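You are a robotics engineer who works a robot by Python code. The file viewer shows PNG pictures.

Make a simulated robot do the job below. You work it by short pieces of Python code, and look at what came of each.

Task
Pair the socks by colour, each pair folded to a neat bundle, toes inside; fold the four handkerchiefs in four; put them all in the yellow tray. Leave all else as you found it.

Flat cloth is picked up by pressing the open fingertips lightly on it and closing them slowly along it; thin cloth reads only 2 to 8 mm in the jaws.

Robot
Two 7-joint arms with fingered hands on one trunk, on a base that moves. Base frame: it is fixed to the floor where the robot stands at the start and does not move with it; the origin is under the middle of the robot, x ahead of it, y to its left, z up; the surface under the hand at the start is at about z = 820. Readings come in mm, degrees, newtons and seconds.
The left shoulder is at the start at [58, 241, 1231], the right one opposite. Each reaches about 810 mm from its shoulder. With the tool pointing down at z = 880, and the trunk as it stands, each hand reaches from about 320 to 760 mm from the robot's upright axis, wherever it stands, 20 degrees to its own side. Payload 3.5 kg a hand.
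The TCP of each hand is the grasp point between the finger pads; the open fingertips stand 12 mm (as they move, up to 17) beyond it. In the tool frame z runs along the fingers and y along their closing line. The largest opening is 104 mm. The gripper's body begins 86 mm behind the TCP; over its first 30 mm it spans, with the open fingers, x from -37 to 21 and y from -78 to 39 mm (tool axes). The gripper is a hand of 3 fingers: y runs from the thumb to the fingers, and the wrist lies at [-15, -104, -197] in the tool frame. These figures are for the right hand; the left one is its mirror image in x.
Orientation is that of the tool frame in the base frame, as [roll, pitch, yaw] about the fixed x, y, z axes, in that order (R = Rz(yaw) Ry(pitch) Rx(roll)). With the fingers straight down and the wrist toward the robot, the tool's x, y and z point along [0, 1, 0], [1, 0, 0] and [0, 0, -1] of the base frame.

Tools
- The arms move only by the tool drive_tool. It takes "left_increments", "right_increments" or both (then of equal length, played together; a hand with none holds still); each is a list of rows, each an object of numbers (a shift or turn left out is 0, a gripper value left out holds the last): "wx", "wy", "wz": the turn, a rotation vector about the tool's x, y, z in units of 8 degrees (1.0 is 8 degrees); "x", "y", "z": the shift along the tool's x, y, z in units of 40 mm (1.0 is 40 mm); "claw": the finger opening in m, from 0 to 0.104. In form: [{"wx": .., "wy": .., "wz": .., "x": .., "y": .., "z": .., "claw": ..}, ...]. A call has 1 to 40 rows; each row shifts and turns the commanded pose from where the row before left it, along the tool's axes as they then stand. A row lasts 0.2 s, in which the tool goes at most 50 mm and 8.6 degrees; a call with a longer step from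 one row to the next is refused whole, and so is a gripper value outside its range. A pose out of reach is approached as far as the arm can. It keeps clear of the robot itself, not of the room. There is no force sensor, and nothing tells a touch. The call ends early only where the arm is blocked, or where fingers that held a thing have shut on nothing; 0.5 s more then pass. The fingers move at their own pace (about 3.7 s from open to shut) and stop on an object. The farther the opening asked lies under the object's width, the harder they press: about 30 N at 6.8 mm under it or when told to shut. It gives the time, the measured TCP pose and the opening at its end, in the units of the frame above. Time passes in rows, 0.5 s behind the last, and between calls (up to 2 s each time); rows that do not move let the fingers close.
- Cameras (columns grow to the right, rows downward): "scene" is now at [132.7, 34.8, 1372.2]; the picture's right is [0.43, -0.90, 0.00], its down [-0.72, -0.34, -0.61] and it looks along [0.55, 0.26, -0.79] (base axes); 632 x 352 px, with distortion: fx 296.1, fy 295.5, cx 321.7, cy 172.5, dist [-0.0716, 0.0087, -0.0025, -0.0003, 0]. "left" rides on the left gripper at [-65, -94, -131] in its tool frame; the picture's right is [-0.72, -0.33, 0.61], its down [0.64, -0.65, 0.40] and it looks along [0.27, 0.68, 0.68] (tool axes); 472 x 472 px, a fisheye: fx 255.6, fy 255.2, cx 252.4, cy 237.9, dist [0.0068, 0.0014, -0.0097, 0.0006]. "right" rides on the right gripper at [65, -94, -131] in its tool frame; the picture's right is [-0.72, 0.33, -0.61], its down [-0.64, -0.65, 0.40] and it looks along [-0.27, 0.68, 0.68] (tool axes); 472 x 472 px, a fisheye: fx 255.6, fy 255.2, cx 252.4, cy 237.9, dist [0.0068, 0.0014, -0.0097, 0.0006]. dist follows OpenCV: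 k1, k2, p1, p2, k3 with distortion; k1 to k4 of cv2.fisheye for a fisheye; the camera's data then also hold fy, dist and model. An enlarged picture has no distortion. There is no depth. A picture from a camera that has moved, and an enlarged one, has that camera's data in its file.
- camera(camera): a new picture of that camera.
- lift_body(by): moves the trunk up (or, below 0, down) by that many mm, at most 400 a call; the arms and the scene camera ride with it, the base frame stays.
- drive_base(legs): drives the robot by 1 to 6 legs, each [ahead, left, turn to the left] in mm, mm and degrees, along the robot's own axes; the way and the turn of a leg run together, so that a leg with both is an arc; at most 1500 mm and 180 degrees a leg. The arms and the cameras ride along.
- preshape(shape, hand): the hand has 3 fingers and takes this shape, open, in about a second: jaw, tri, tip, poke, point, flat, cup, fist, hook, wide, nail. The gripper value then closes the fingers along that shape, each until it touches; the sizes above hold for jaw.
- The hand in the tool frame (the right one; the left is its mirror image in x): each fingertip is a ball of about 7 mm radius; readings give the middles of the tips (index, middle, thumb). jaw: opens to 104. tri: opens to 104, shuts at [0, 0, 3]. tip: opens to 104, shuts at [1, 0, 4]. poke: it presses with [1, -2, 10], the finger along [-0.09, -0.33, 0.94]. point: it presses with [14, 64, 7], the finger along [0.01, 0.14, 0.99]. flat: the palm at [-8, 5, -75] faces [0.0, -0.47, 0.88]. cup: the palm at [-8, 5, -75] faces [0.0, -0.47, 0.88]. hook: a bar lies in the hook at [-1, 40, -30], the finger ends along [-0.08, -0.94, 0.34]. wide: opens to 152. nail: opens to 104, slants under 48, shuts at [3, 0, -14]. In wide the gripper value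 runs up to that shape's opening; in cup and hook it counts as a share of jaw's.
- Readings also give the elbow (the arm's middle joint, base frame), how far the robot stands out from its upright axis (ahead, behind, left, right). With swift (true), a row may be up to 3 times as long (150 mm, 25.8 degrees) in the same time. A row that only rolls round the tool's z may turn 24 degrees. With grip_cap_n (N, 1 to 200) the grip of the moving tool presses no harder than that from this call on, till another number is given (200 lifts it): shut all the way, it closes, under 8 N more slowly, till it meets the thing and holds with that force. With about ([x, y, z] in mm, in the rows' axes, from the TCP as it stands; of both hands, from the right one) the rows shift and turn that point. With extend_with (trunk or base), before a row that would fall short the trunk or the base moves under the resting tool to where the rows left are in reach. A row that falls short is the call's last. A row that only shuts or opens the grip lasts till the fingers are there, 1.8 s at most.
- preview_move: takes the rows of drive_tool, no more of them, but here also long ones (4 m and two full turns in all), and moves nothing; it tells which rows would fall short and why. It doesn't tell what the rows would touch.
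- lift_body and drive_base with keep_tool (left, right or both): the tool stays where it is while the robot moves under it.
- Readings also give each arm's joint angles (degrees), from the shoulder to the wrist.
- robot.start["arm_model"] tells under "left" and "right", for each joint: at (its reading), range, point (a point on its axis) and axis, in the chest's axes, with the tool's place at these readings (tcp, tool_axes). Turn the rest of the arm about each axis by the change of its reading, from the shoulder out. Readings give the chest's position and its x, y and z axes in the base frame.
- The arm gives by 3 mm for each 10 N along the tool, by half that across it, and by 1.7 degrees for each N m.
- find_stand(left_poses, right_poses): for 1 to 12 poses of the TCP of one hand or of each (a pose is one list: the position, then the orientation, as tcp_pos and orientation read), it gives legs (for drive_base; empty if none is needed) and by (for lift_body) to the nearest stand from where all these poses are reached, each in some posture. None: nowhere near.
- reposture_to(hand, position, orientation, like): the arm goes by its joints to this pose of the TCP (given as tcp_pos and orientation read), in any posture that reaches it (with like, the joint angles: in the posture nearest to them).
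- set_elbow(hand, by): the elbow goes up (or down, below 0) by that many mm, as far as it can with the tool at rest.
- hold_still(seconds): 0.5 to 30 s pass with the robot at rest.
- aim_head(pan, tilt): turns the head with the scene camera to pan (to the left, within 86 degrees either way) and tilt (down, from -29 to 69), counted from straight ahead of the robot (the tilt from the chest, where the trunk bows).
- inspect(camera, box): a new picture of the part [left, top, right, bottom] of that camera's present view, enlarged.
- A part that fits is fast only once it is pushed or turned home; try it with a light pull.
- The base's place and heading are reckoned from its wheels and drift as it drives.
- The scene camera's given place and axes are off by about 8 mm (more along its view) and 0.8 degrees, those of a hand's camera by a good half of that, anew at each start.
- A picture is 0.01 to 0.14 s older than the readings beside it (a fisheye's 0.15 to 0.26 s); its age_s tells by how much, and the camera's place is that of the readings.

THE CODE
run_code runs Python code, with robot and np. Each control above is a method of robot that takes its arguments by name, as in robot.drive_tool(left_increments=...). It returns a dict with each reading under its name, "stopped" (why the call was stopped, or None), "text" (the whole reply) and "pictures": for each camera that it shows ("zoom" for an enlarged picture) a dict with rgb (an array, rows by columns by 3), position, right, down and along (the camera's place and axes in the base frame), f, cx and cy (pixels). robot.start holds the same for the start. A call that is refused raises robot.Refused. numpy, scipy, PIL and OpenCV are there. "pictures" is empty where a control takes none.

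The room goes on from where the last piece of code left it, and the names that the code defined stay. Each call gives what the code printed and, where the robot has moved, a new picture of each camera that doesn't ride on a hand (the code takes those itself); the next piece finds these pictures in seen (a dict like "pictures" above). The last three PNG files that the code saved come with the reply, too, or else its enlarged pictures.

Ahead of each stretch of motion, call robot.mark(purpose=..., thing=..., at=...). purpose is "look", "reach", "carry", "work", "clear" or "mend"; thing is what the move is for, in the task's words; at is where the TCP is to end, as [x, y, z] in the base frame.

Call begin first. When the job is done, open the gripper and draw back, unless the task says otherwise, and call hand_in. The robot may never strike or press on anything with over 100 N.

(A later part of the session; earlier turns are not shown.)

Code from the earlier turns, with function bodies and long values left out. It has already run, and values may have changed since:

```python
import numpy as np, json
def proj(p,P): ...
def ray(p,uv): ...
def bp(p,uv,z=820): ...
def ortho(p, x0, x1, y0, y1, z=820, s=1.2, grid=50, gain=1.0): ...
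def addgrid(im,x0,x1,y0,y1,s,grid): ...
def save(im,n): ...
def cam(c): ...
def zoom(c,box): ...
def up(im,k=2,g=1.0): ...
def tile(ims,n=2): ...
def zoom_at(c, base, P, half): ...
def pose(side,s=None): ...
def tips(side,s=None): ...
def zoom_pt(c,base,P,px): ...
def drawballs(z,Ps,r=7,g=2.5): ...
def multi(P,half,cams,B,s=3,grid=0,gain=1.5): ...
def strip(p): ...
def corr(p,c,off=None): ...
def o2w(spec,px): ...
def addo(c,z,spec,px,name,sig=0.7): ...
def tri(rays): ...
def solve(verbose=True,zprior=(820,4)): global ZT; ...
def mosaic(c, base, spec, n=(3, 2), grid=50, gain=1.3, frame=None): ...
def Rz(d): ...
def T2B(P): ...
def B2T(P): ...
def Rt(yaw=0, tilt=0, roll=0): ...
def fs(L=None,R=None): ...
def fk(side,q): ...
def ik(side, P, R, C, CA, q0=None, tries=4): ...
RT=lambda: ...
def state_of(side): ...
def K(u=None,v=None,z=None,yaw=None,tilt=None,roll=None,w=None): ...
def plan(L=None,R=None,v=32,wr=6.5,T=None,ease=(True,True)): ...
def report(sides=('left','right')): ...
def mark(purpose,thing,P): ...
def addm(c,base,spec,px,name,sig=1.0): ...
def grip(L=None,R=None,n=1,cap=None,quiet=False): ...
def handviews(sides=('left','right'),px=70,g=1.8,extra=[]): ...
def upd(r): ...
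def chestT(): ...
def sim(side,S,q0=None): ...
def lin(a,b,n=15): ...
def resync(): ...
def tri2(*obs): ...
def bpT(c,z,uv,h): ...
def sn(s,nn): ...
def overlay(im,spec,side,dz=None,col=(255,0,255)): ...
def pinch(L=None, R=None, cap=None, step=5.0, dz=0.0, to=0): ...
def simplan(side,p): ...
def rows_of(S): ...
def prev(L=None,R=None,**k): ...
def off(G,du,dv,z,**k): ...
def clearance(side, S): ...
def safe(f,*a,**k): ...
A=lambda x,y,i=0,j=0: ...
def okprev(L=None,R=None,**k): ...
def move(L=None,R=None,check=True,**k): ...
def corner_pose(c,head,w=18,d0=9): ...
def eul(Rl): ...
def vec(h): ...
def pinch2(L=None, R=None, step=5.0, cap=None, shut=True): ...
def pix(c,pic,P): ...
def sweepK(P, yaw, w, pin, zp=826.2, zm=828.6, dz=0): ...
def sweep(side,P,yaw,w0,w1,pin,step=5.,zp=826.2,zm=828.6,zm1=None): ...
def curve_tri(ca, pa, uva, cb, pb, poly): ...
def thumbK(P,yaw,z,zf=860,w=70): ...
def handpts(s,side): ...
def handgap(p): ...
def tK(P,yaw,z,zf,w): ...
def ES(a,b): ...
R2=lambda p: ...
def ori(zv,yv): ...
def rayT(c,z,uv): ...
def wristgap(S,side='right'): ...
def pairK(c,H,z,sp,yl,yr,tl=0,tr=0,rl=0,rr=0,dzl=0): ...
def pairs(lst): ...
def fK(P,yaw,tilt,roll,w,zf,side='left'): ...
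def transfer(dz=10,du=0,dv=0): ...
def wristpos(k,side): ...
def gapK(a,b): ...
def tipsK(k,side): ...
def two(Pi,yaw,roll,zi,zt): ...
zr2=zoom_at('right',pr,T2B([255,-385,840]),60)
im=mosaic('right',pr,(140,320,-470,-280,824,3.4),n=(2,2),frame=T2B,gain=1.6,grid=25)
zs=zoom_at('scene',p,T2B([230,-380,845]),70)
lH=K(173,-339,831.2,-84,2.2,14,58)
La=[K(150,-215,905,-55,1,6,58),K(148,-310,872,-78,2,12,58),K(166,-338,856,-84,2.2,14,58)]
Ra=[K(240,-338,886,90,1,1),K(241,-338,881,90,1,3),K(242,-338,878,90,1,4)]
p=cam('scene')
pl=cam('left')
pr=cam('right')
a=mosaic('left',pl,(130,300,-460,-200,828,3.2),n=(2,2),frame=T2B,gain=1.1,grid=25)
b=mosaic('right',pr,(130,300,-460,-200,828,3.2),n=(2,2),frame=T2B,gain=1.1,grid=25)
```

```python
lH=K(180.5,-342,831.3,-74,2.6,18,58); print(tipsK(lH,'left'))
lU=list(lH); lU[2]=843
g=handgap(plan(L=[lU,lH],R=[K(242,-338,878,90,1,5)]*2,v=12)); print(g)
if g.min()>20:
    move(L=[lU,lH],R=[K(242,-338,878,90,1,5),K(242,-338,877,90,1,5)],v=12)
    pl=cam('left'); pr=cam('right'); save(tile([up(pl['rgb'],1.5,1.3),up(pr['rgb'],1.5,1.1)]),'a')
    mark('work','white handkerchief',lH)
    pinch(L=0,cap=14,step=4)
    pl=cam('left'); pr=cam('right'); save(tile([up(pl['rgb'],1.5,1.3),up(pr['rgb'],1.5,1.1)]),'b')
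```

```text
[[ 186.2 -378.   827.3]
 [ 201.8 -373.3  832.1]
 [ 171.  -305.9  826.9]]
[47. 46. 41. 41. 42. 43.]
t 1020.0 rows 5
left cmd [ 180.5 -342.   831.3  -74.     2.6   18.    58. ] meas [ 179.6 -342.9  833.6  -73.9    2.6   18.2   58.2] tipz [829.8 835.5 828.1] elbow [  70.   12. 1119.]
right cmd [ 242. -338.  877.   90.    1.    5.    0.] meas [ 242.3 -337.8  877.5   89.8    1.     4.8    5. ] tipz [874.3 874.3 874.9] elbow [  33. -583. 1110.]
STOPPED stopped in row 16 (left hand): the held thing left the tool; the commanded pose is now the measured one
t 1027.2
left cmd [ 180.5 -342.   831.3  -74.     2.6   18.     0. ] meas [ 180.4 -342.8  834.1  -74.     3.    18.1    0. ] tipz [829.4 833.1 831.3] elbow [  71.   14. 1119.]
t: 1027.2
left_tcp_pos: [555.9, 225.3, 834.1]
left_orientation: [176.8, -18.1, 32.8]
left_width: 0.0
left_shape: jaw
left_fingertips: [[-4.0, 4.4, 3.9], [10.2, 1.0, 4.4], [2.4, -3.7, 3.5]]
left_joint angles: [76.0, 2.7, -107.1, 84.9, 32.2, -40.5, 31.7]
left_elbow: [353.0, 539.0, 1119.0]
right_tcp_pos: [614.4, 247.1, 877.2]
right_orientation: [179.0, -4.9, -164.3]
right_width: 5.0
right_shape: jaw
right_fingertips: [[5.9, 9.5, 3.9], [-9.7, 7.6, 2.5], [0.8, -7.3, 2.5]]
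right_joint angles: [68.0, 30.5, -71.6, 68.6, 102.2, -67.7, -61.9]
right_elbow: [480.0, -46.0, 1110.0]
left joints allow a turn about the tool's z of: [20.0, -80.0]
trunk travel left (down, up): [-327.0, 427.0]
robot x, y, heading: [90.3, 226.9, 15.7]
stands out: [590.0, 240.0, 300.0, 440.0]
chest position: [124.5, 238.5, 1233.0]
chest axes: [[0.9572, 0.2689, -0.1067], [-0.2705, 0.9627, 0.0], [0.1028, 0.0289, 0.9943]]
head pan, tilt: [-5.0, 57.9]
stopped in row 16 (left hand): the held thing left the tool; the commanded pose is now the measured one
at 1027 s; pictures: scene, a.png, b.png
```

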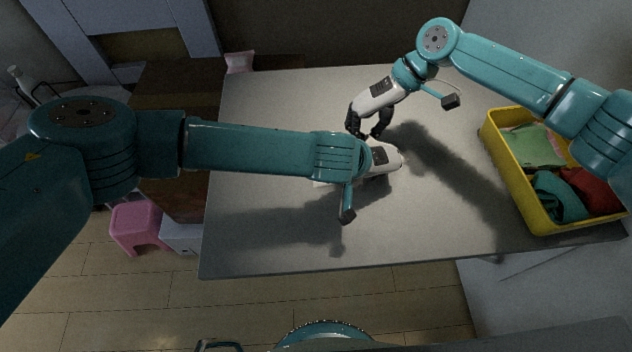

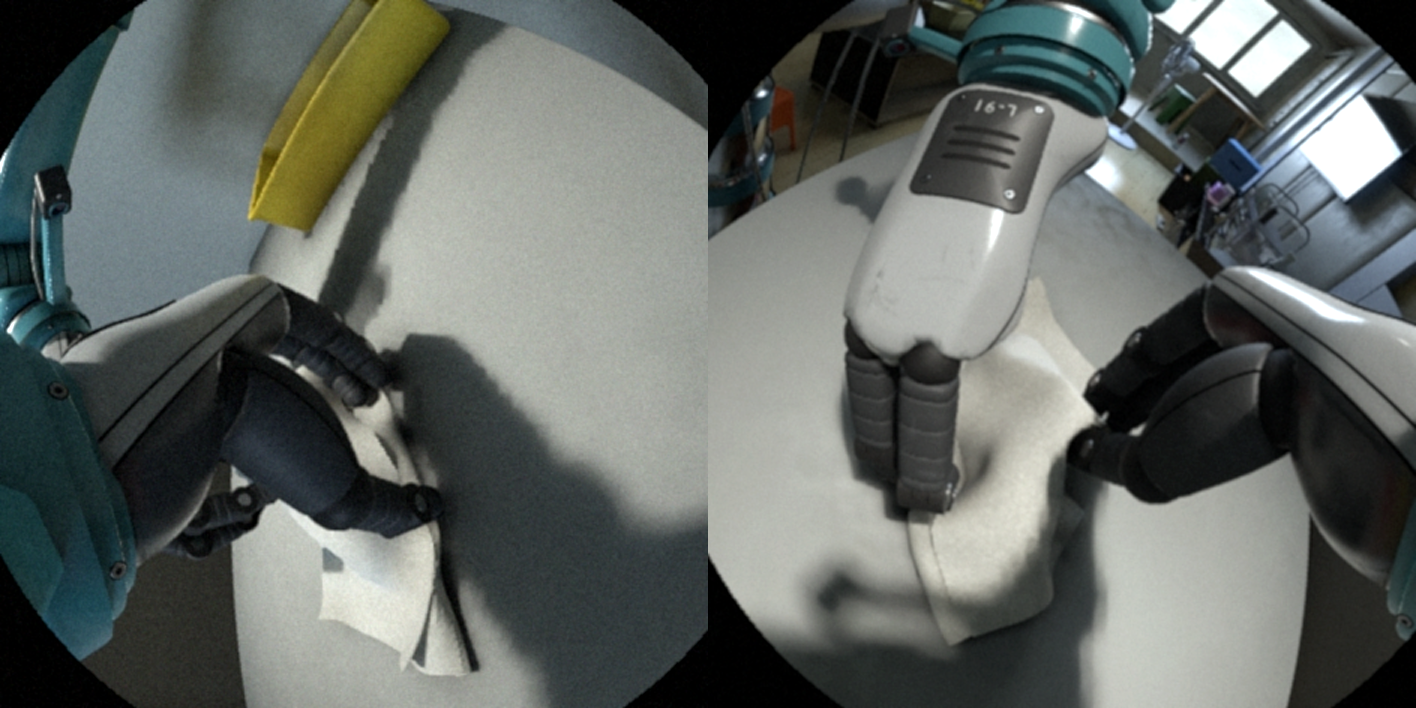

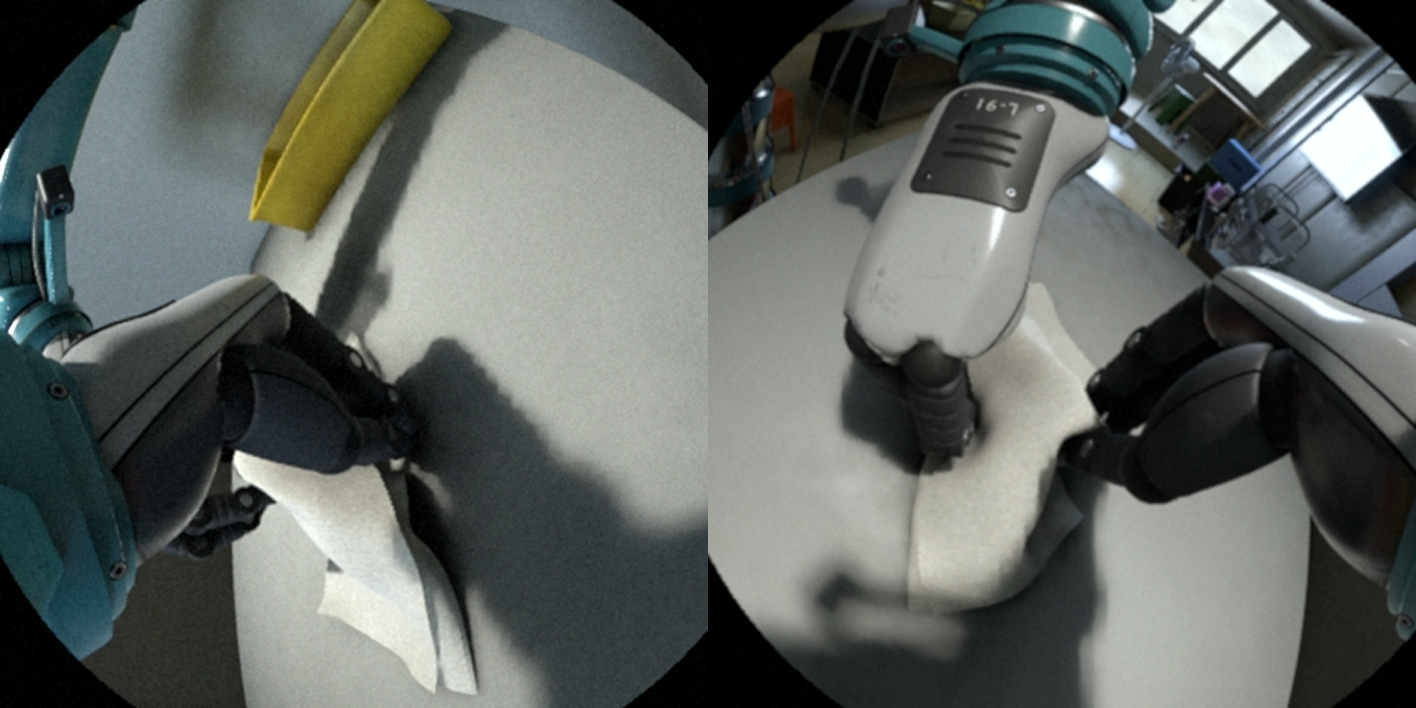

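```python
resync()
mark('mend','white handkerchief',[130,-215,905])
move(L=[K(162,-346,846,-74,2.6,18,20),K(128,-310,875,-74,2,12,58),K(125,-205,900,-66,1,6,58)],v=24)
p=cam('scene'); im=mosaic('scene',p,(110,340,-470,-180,826,3),n=(2,2),frame=T2B,gain=1.1,grid=25); save(im,'a')
pr=cam('right'); pl=cam('left'); zl=zoom_at('left',pl,T2B([205,-315,845]),110); zr=zoom_at('right',pr,T2B([215,-335,845]),100)
save(tile([up(zl['rgb'],1.6,1.1),up(zr['rgb'],1.6,1.1)]),'b'); report()
```

```text
t 1030.3 rows 10
left cmd [ 125. -205.  900.  -66.    1.    6.   58.] meas [ 125.9 -204.8  900.2  -66.     1.1    6.1   56.8] tipz [896.5 898.2 896.3] elbow [  52.  162. 1163.]
left cmd [ 125. -205.  900.  -66.    1.    6.   58.] meas [ 125.9 -204.8  900.2  -66.     1.1    6.1   56.8] tipz [896.5 898.2 896.3] elbow [  52.  162. 1163.]
right cmd [ 242.6 -337.7  877.2   89.8    1.     4.9    0. ] meas [ 242.7 -337.7  877.3   89.8    1.     4.9    5. ] tipz [874.1 874.1 874.8] elbow [  33. -583. 1110.]
at 1030 s; pictures: scene, a.png, b.png
```

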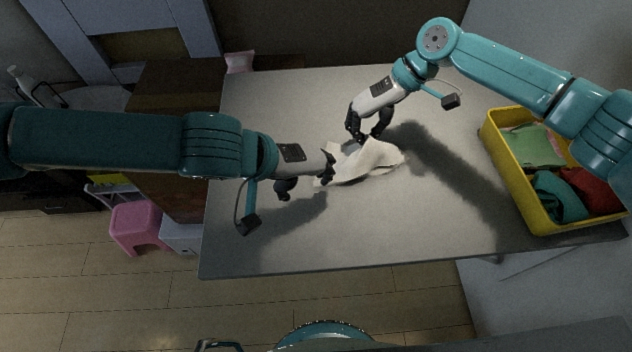

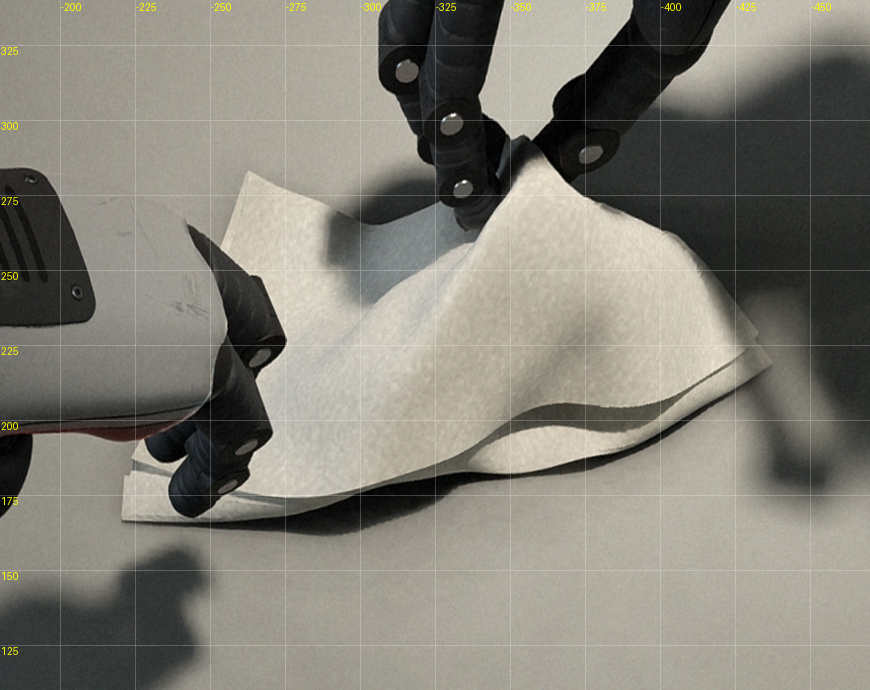

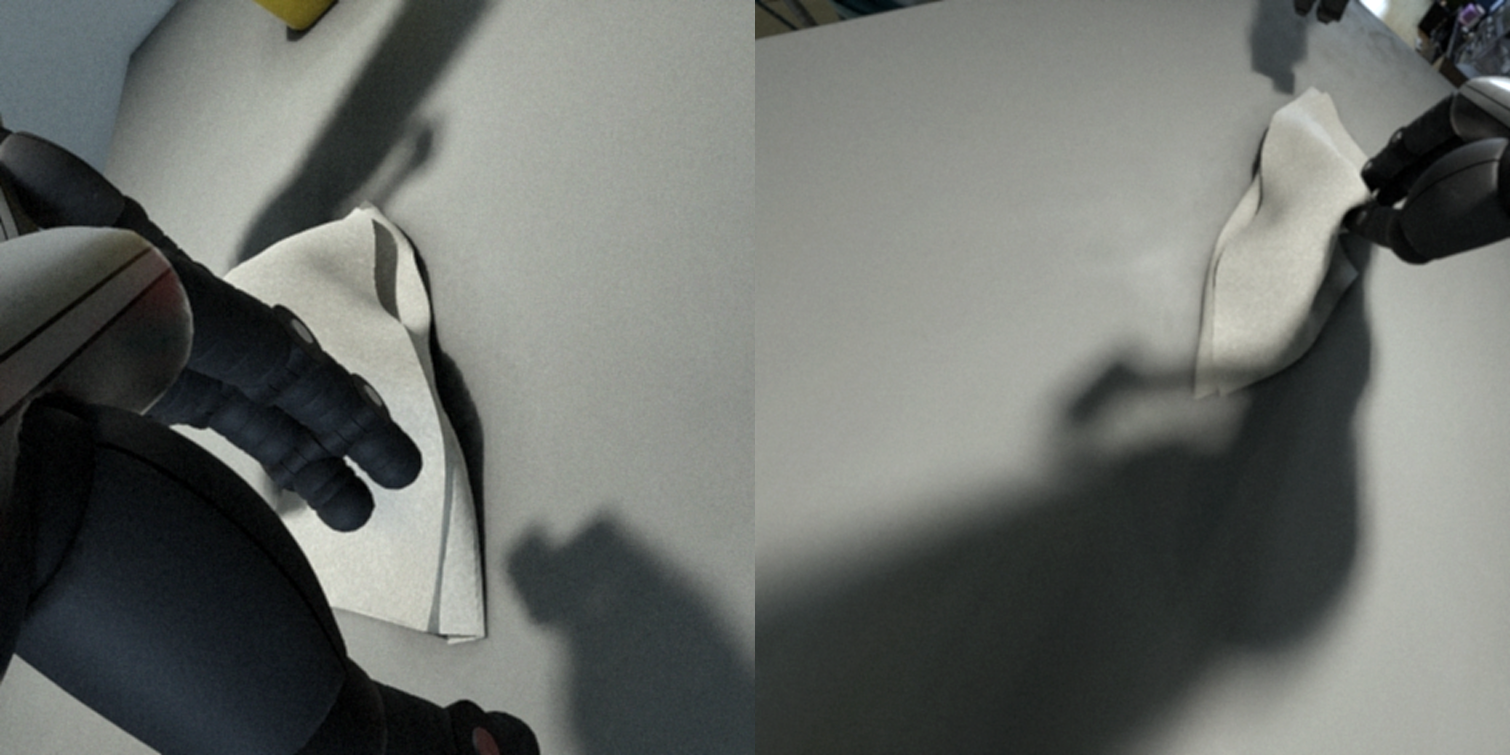

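```python
mark('mend','white handkerchief',[268,-305,834])
move(R=[K(254,-321,860,94,1,2),K(268,-304,835,99,1.2,-1)],v=11)
p=cam('scene'); im=mosaic('scene',p,(110,350,-470,-170,826,3),n=(2,2),frame=T2B,gain=1.1,grid=25); save(im,'a')
pr=cam('right'); pl=cam('left'); zl=zoom_at('left',pl,T2B([225,-305,835]),115); 
im=mosaic('right',pr,(140,350,-470,-230,826,3),n=(2,2),frame=T2B,gain=1.4,grid=25); save(tile([up(zl['rgb'],1.4,1.1),im]),'b')
```

```text
t 1032.2 rows 7
right cmd [ 268.  -304.   835.    99.     1.2   -1.     0. ] meas [ 267.7 -304.   835.3   99.     1.2   -0.9    5. ] tipz [831.5 833.1 832.9] elbow [  50. -524. 1095.]
at 1032 s; pictures: scene, a.png, b.png
```

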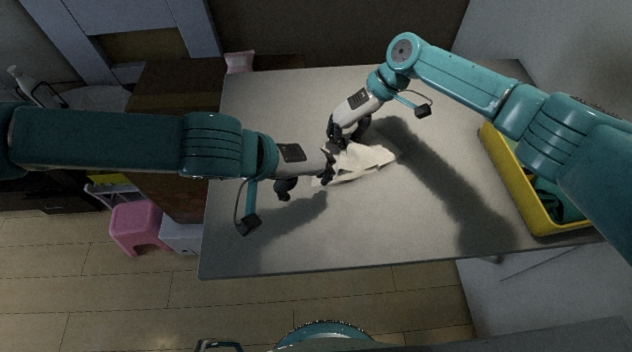

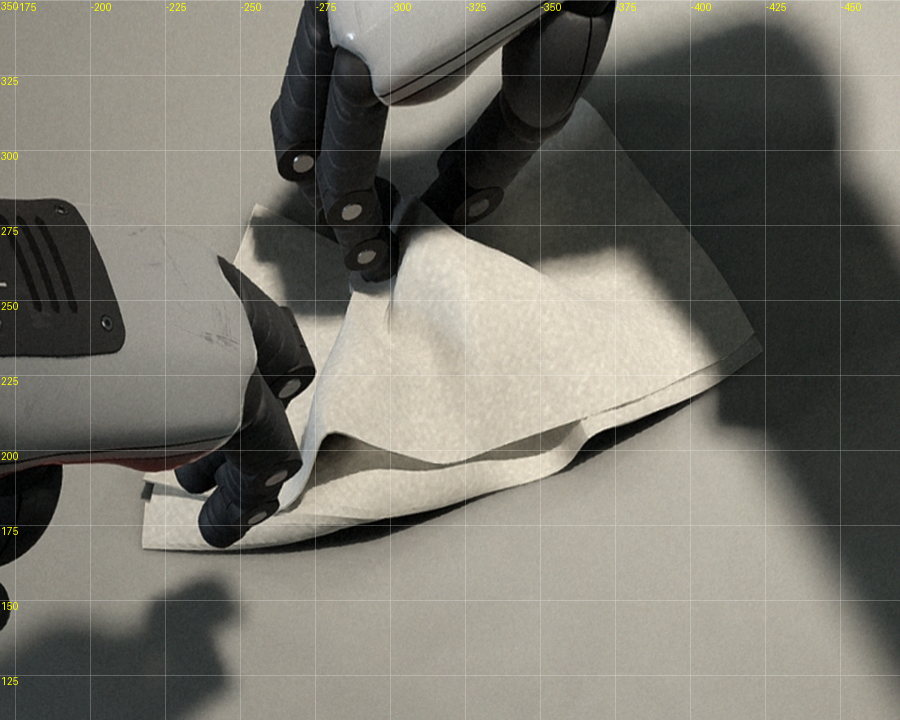

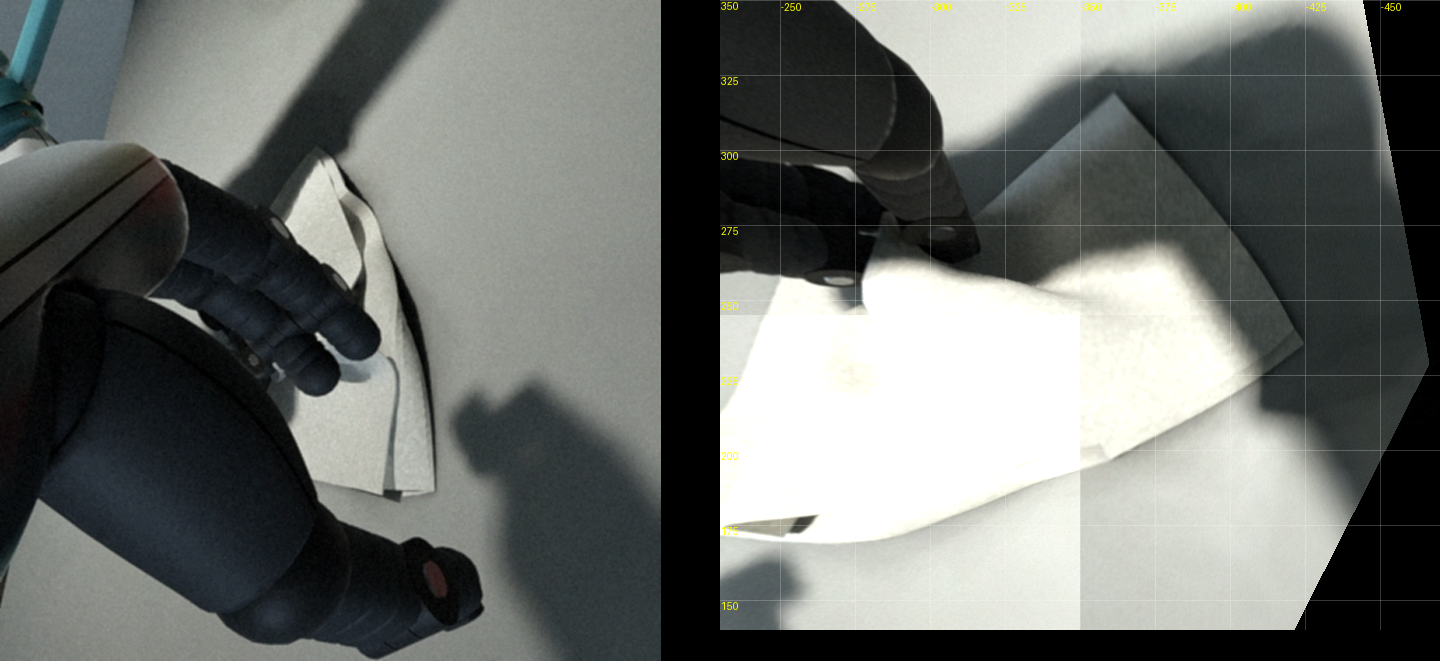

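```python
mark('mend','white handkerchief',[300,-365,860])
pinch2(R=(0.6,26),step=5.5)
Ra=[K(270,-314,866,96,4,-1,26),K(288,-365,882,76,14,0,10),K(292,-395,878,62,22,0,10)]
La=[K(135,-200,900,-66,3,5,10),K(195,-175,895,-72,14,2,10),K(240,-175,885,-78,22,0,10)]
pp=plan(L=La,R=Ra,v=26); print(handgap(pp).min(), wristgap(pp['right'][1]).min())
try: move(L=La,R=Ra,v=26)
except RuntimeError as e:
    print(e); resync()
p=cam('scene'); im=mosaic('scene',p,(110,350,-470,-170,826,3),n=(2,2),frame=T2B,gain=1.1,grid=25); save(im,'a')
pr=cam('right'); pl=cam('left'); save(tile([up(pl['rgb'],1.5,1.1),up(pr['rgb'],1.5,1.1)]),'b')
```

```text
t 1033.8
right cmd [ 269.2 -311.7  835.    99.     1.2   -1.    26. ] meas [ 269.4 -311.9  834.5   99.     1.2   -0.9   25.2] tipz [830.7 831.6 831.6] elbow [  50. -526. 1095.]
80.0 88.0
t 1036.5 rows 9
left cmd [ 240. -175.  885.  -78.   22.    0.   10.] meas [ 240.1 -175.3  884.9  -77.9   21.8   -0.3    9.2] tipz [885.2 885.5 877.2] elbow [  80.  114. 1240.]
right cmd [ 292. -395.  878.   62.   22.    0.   10.] meas [ 292.6 -396.   877.6   62.1   22.     0.    11.2] tipz [878.  878.  870.5] elbow [ -34. -643. 1076.]
at 1036 s; pictures: scene, a.png, b.png
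```

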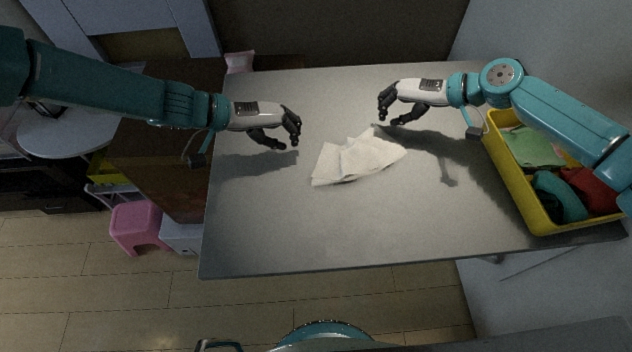

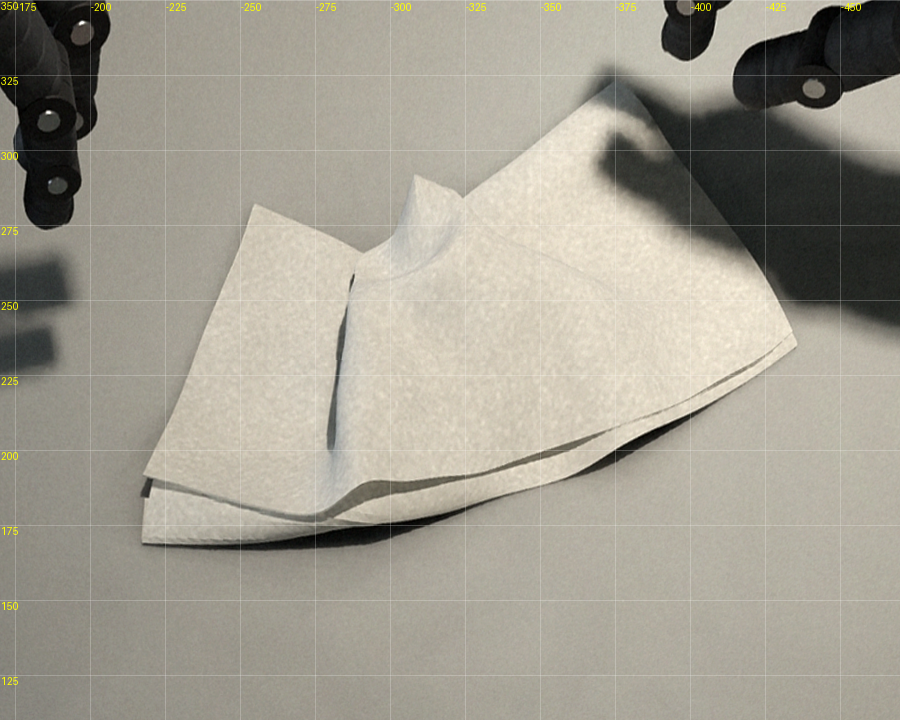

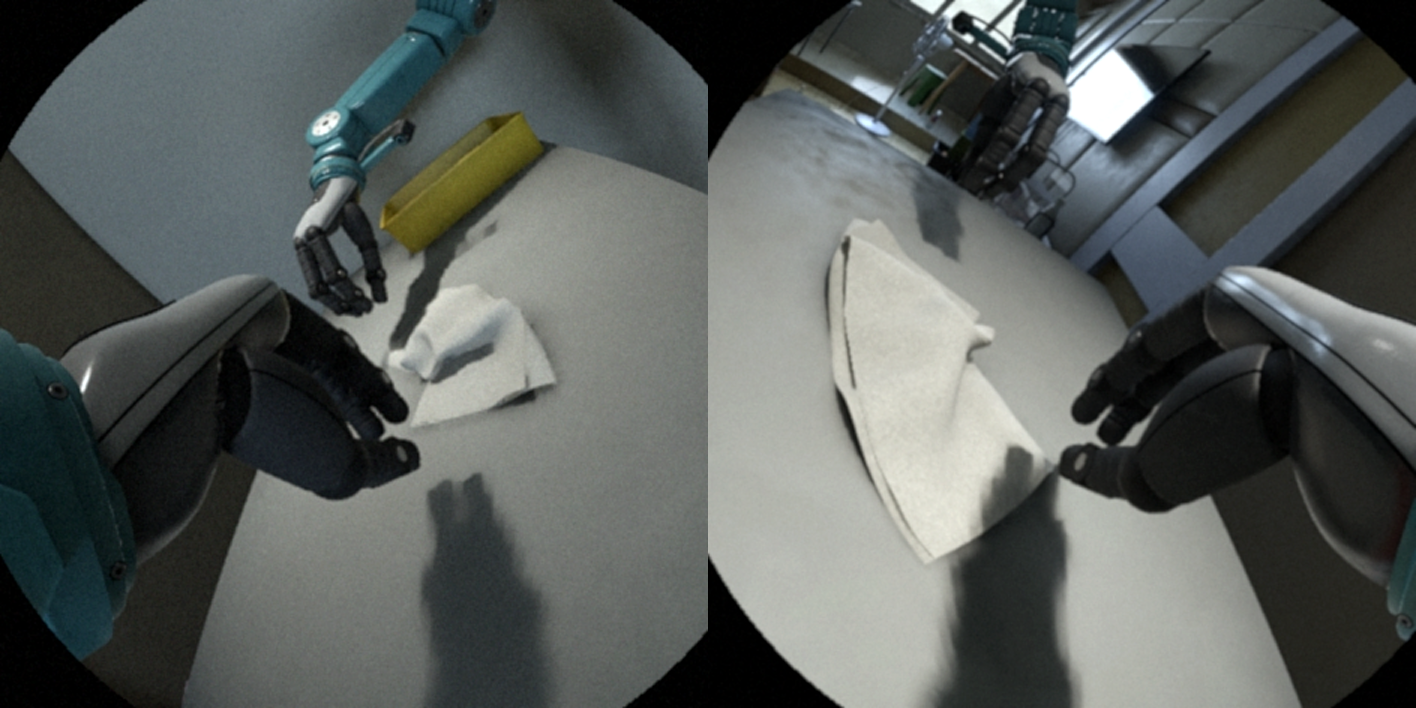

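```python
def th(P,yaw,z,tilt=27,w=0):
    t=np.array([P[0],P[1],z])-Rt(yaw,tilt,0)@np.array([0,-(w/2+8),2.8]); return K(t[0],t[1],t[2],yaw,tilt,0,w)
W=4
La=[th((258,-258),-78,856,27,W),th((258,-262),-78,827.6,27,W)]; Ra=[th((300,-376),62,852,25,W),th((300,-374),62,827.6,25,W)]
Lb=[th((250,-228),-80,827.6,27,W),th((240,-214),-82,827.6,27,W),th((234,-213),-82,827.6,27,W)]
Rb=[th((288,-400),62,827.6,25,W),th((272,-413),62,827.6,25,W),th((260,-418),62,827.6,25,W)]
pp=plan(L=La+Lb,R=Ra+Rb,v=20); print(handgap(pp), wristgap(pp['right'][1])); prev(L=La+Lb,R=Ra+Rb,v=20)
```

```text
[146. 135. 116.  93.  71.  53.  44.  40.  45.  79. 107. 117. 120.] [88. 87. 85. 82. 80. 76. 73. 59. 53. 43. 35. 32. 31.]
12 rows ['every row is in reach']
right max err 0.4 elbow v min -646.0 end [ -64. -646. 1051.] q [ 41.  44. -50.  74. 119. -41. -78.]
at 1036 s; pictures: scene
```

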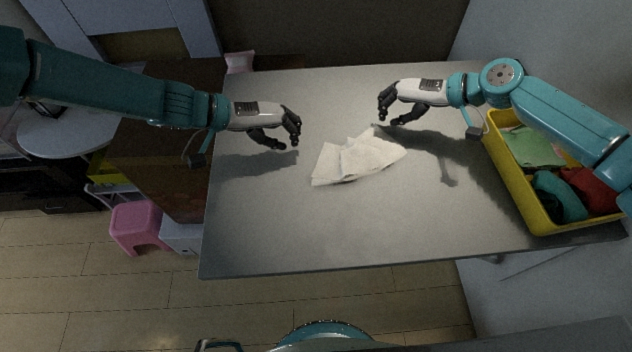

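```python
Ra=[th((300,-376),62,852,20,W),th((300,-374),62,827.6,19,W)]
Rb=[th((288,-400),62,827.6,19,W),th((272,-413),62,827.6,19,W),th((260,-418),62,827.6,19,W)]
pp=plan(L=La+Lb,R=Ra+Rb,v=20); print(handgap(pp).min(), wristgap(pp['right'][1]).min())
mark('mend','white handkerchief',La[-1])
move(L=La,R=Ra,v=[24,14])
mark('mend','white handkerchief',Lb[-1])
try: move(L=Lb,R=Rb,v=[10,8,8])
except RuntimeError as e:
    print(e); resync()
p=cam('scene'); im=mosaic('scene',p,(110,350,-470,-170,826,3),n=(2,2),frame=T2B,gain=1.1,grid=25); save(im,'a')
pr=cam('right'); pl=cam('left'); save(tile([up(pl['rgb'],1.5,1.1),up(pr['rgb'],1.5,1.1)]),'b')
```

```text
37.0 52.0
t 1038.7 rows 8
left cmd [ 259.6 -269.5  834.6  -78.    27.     0.     4. ] meas [ 260.  -269.5  836.1  -78.3   26.9   -0.     2.2] tipz [836.4 837.1 831. ] elbow [  77.   59. 1140.]
right cmd [ 304.  -366.5  833.5   62.    19.     0.     4. ] meas [ 304.4 -366.8  835.5   61.9   19.3    0.     4.8] tipz [835.4 835.6 830.9] elbow [ -15. -607. 1059.]
t 1041.2 rows 10
left cmd [ 235.1 -220.6  834.6  -82.    27.     0.     4. ] meas [ 235.5 -220.6  837.2  -82.    27.1    0.2    4. ] tipz [837.5 838.2 830. ] elbow [  69.  107. 1147.]
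right cmd [ 264.  -410.5  833.5   62.    19.     0.     4. ] meas [ 265.4 -410.4  836.8   61.9   19.4    0.     4.8] tipz [836.7 837.  830.5] elbow [ -52. -651. 1067.]
at 1041 s; pictures: scene, a.png, b.png
```

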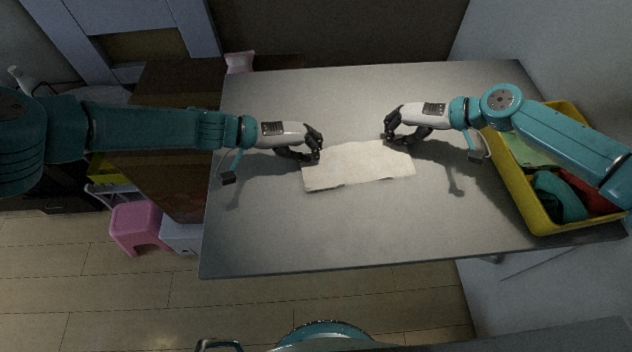

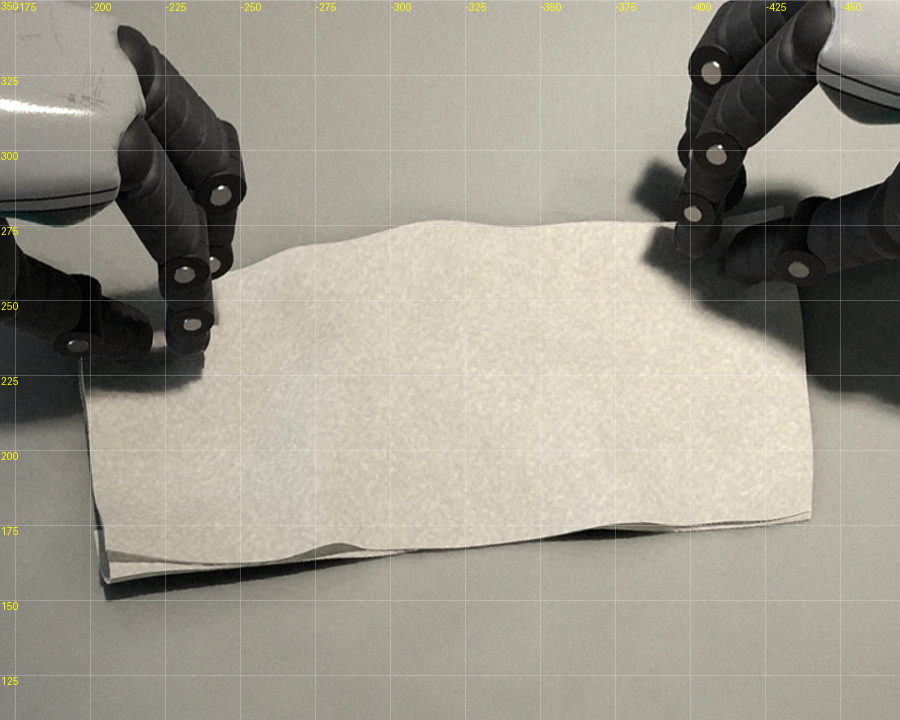

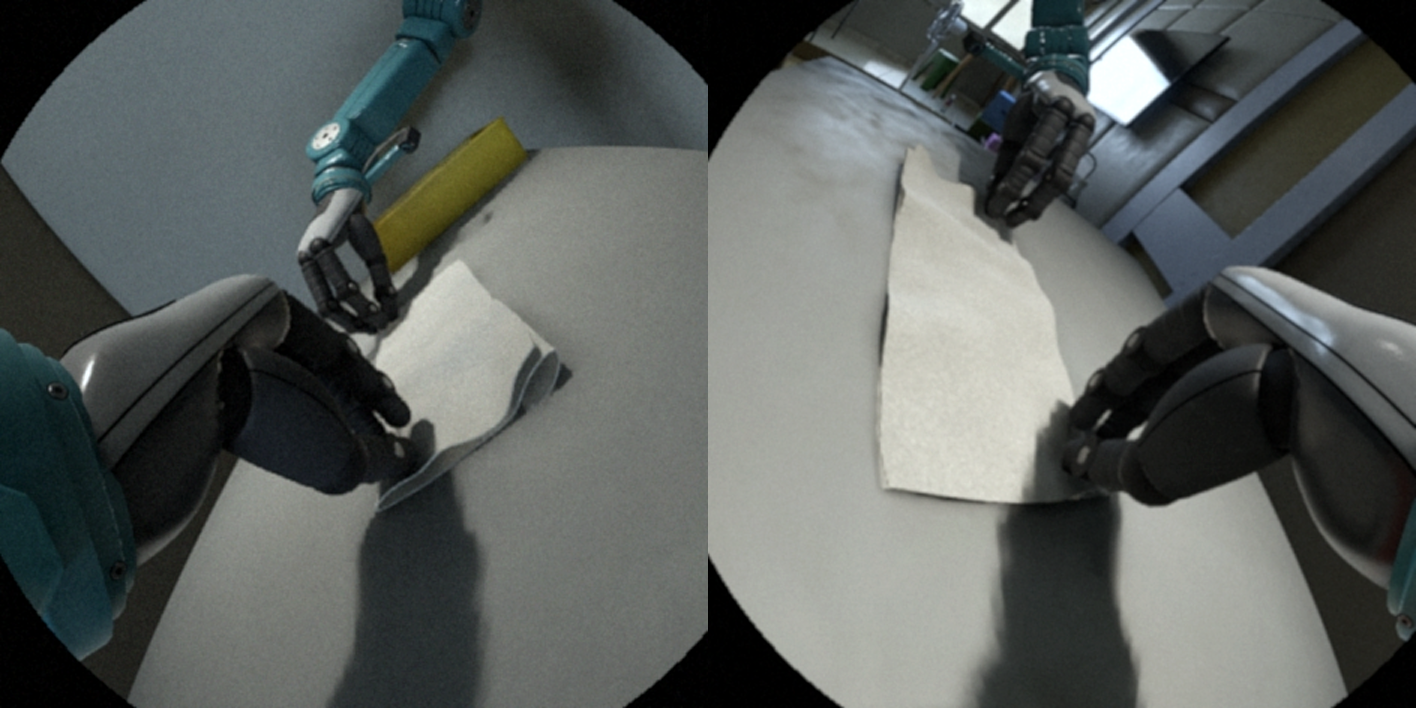

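```python
La=[K(235,-218,858,-82,24,0,20),K(185,-190,885,-83,10,6,58),K(150,-185,890,-84,3,12,58)]
Ra=[K(264,-411,858,63,17,0,20),K(264,-365,872,80,8,1,58),K(262,-316,858,96,1.5,2,58)]
pp=plan(L=La,R=Ra,v=26); print(handgap(pp).min(), wristgap(pp['right'][1]).min())
mark('reach','white handkerchief',[262,-314,831])
try: move(L=La,R=Ra,v=26)
except RuntimeError as e:
    print(e); resync()
p=cam('scene'); im=mosaic('scene',p,(110,330,-470,-170,827,3.4),n=(2,2),frame=T2B,gain=1.1,grid=25); save(im,'a')
pr=cam('right'); pl=cam('left'); 
a=mosaic('left',pl,(130,300,-460,-180,827,3),n=(2,2),frame=T2B,gain=1.1,grid=25); b=mosaic('right',pr,(130,300,-460,-180,827,3),n=(2,2),frame=T2B,gain=1.1,grid=25)
save(tile([a,b]),'b')
```

```text
84.0 52.0
t 1043.4 rows 9
left cmd [ 150. -185.  890.  -84.    3.   12.   58.] meas [ 150.1 -184.3  890.7  -84.2    3.1   12.1   56.8] tipz [887.5 890.4 885.8] elbow [  73.  124. 1276.]
right cmd [ 262.  -316.   858.    96.     1.5    2.    58. ] meas [ 261.7 -316.7  857.6   95.8    1.6    2.    57.2] tipz [854.4 854.6 854.1] elbow [  46. -543. 1101.]
at 1043 s; pictures: scene, a.png, b.png
```

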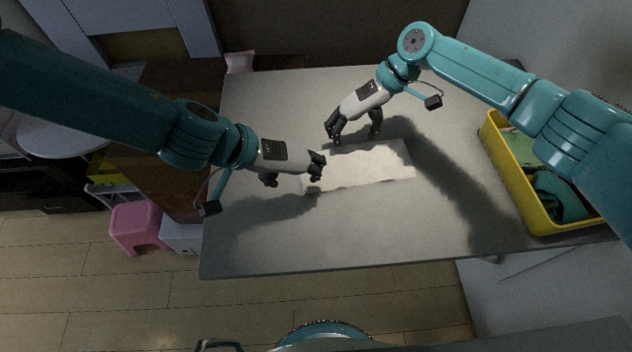

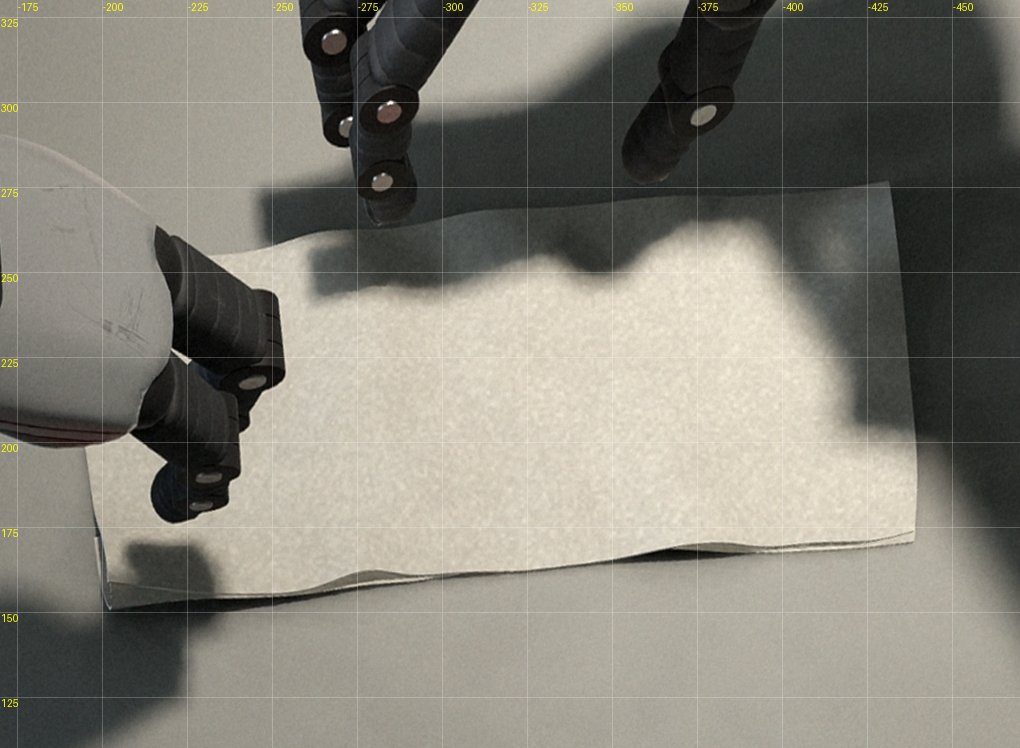

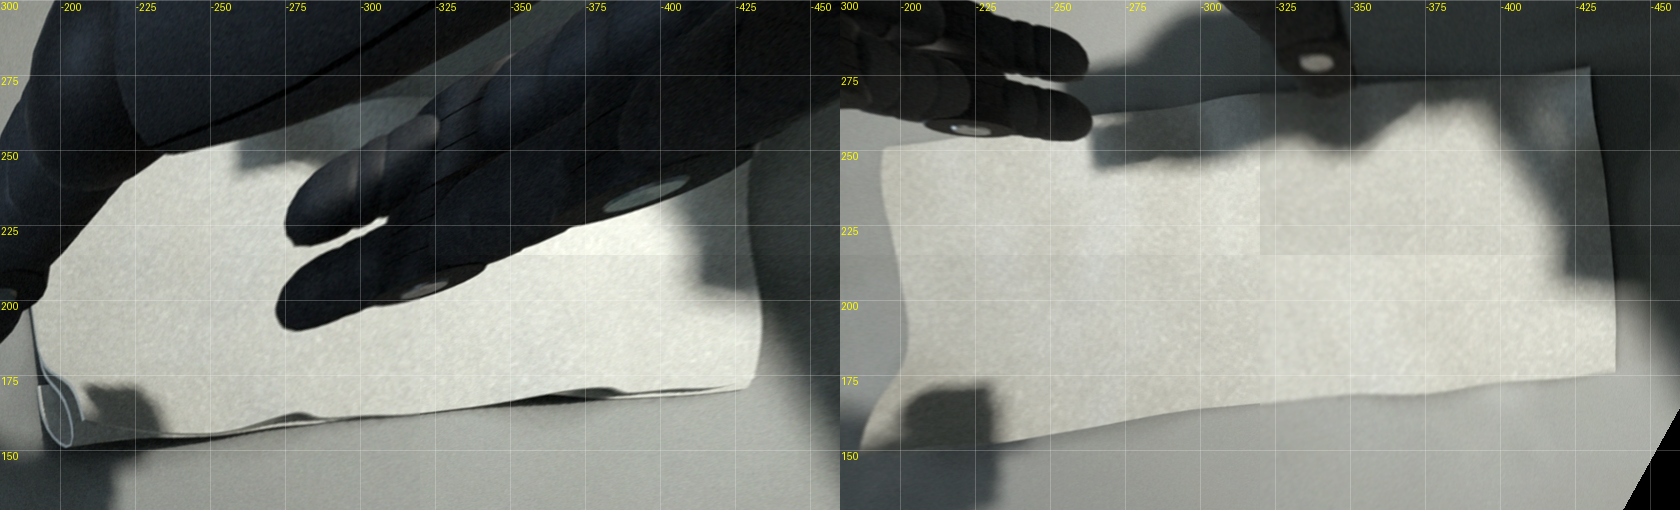

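```python
lH=K(179,-322,831.8,-80,2.3,15,58); rH=K(253,-316,831,95.5,1.5,2,58); print(tipsK(lH,'left'),tipsK(rH,'right'))
La=[K(150,-280,872,-82,2.3,15,58),K(174,-321,852,-80,2.3,15,58),lH]; Ra=[K(258,-316,855,95.5,1.5,2,58),K(254,-316,846,95.5,1.5,2,58),rH]
g=handgap(plan(L=La,R=Ra,v=[26,20,12])); print(g)
if g.min()>18:
    mark('reach','white handkerchief',lH)
    move(L=La,R=Ra,v=[26,20,12])
    mark('work','white handkerchief',lH)
    pinch2(L=(0,34),R=(0,34),step=4,cap=14)
    p=cam('scene'); pr=cam('right'); pl=cam('left')
    a=mosaic('left',pl,(130,300,-460,-180,827,3),n=(2,2),frame=T2B,gain=1.2,grid=25); b=mosaic('right',pr,(130,300,-460,-180,827,3),n=(2,2),frame=T2B,gain=1.1,grid=25)
    save(tile([a,b]),'a'); save(tile([up(pl['rgb'],1.5,1.2),up(pr['rgb'],1.5,1.1)]),'b')
```

```text
[[ 180.6 -358.5  827.8]
 [ 196.8 -355.4  831.8]
 [ 173.2 -285.1  827.6]] [[ 243.4 -280.7  828.2]
 [ 260.3 -279.   827.2]
 [ 256.5 -353.3  827.2]]
[85. 79. 72. 66. 66. 66. 57. 44. 40. 38. 38.]
t 1045.8 rows 10
left cmd [ 179.  -322.   831.8  -80.     2.3   15.    58. ] meas [ 178.3 -322.4  833.8  -80.1    2.1   15.2   57. ] tipz [829.7 834.6 829.6] elbow [  85.   15. 1172.]
right cmd [ 253.  -316.   831.    95.5    1.5    2.    58. ] meas [ 253.  -315.8  833.3   95.6    1.6    1.9   57.4] tipz [830.1 830.3 829.8] elbow [  40. -541. 1090.]
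t 1049.7
left cmd [ 179.  -322.   831.8  -80.     2.3   15.    34. ] meas [ 178.7 -322.1  833.4  -80.1    2.3   15.2   28. ] tipz [830.  834.1 829.6] elbow [  86.   16. 1171.]
right cmd [ 253.  -316.   831.    95.5    1.5    2.    34. ] meas [ 253.2 -315.4  833.5   95.7    1.5    1.9   35.4] tipz [829.6 829.4 829.4] elbow [  40. -541. 1090.]
at 1050 s; pictures: scene, a.png, b.png
```

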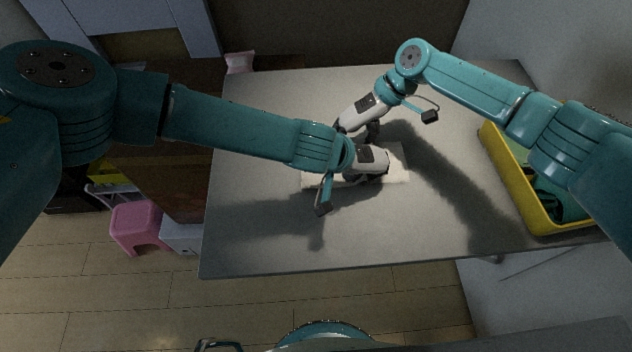

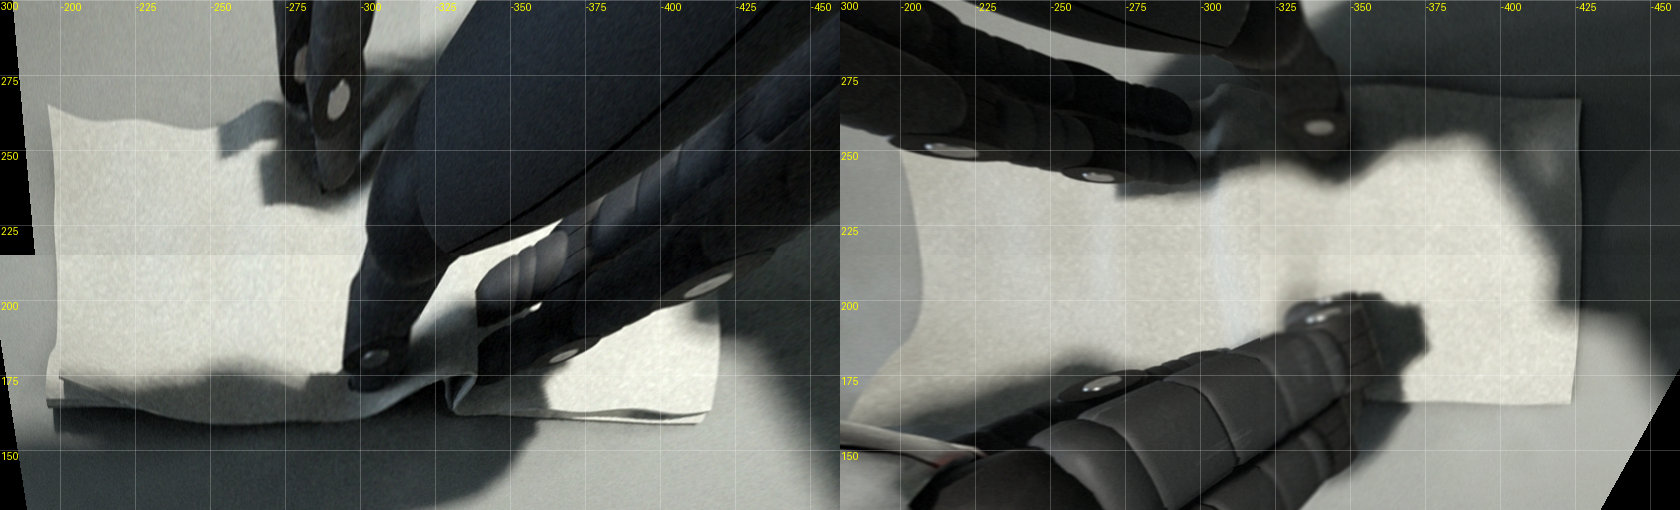

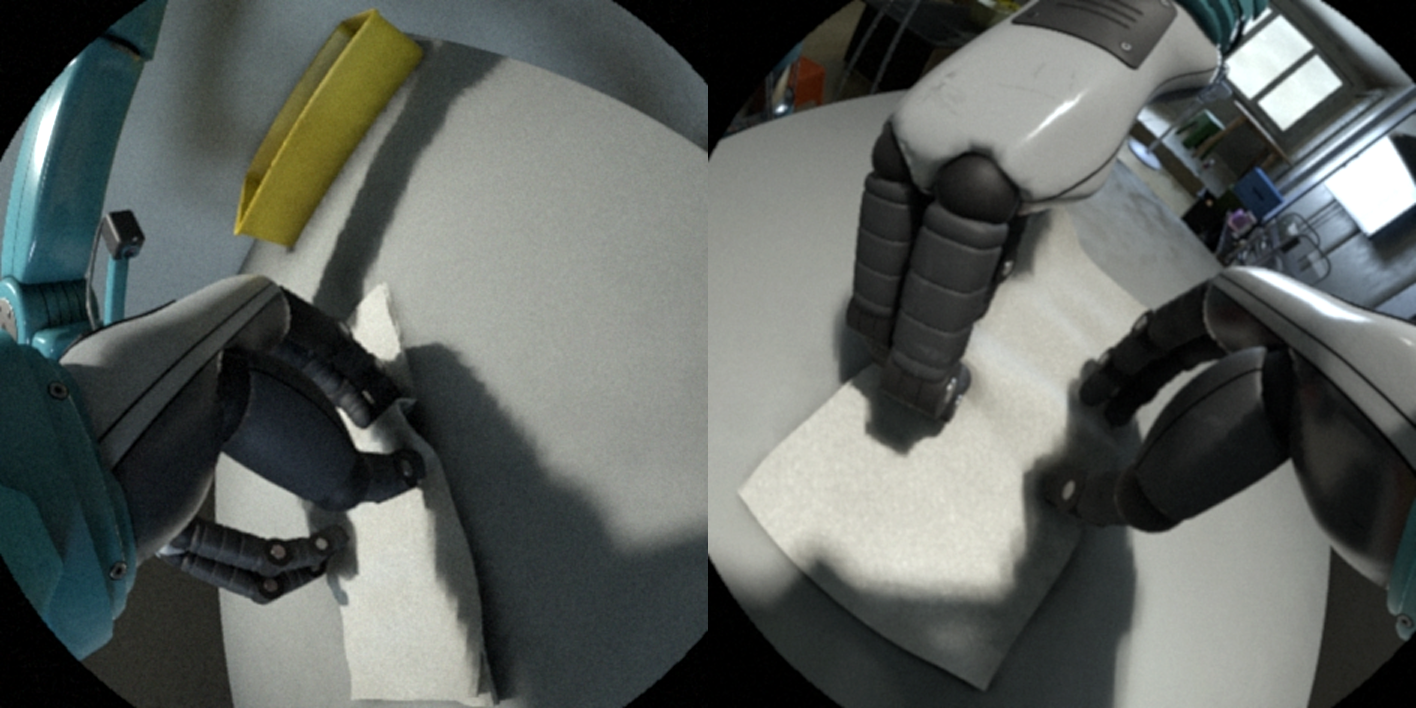

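```python
pinch(L=0,R=0,cap=14,step=4)
p=cam('scene'); pr=cam('right'); pl=cam('left')
a=mosaic('left',pl,(130,300,-460,-180,827,3),n=(2,2),frame=T2B,gain=1.2,grid=25); b=mosaic('right',pr,(130,300,-460,-180,827,3),n=(2,2),frame=T2B,gain=1.1,grid=25)
save(tile([a,b]),'a'); zl=zoom_at('left',pl,T2B([185,-320,835]),45); zr=zoom_at('right',pr,T2B([215,-320,835]),60)
save(tile([up(zl['rgb'],1.5,1.6),up(zr['rgb'],1.5,1.1)]),'b')
```

```text
t 1052.7
left cmd [ 179.  -322.   831.8  -80.     2.3   15.     0. ] meas [ 179.8 -322.2  833.5  -80.1    2.3   15.3   12.8] tipz [829.4 833.4 831.6] elbow [  86.   16. 1171.]
right cmd [ 253.  -316.   831.    95.5    1.5    2.     0. ] meas [ 252.4 -315.6  833.1   95.7    1.8    2.     9.6] tipz [830.5 831.1 831.2] elbow [  40. -542. 1089.]
at 1053 s; pictures: scene, a.png, b.png
```

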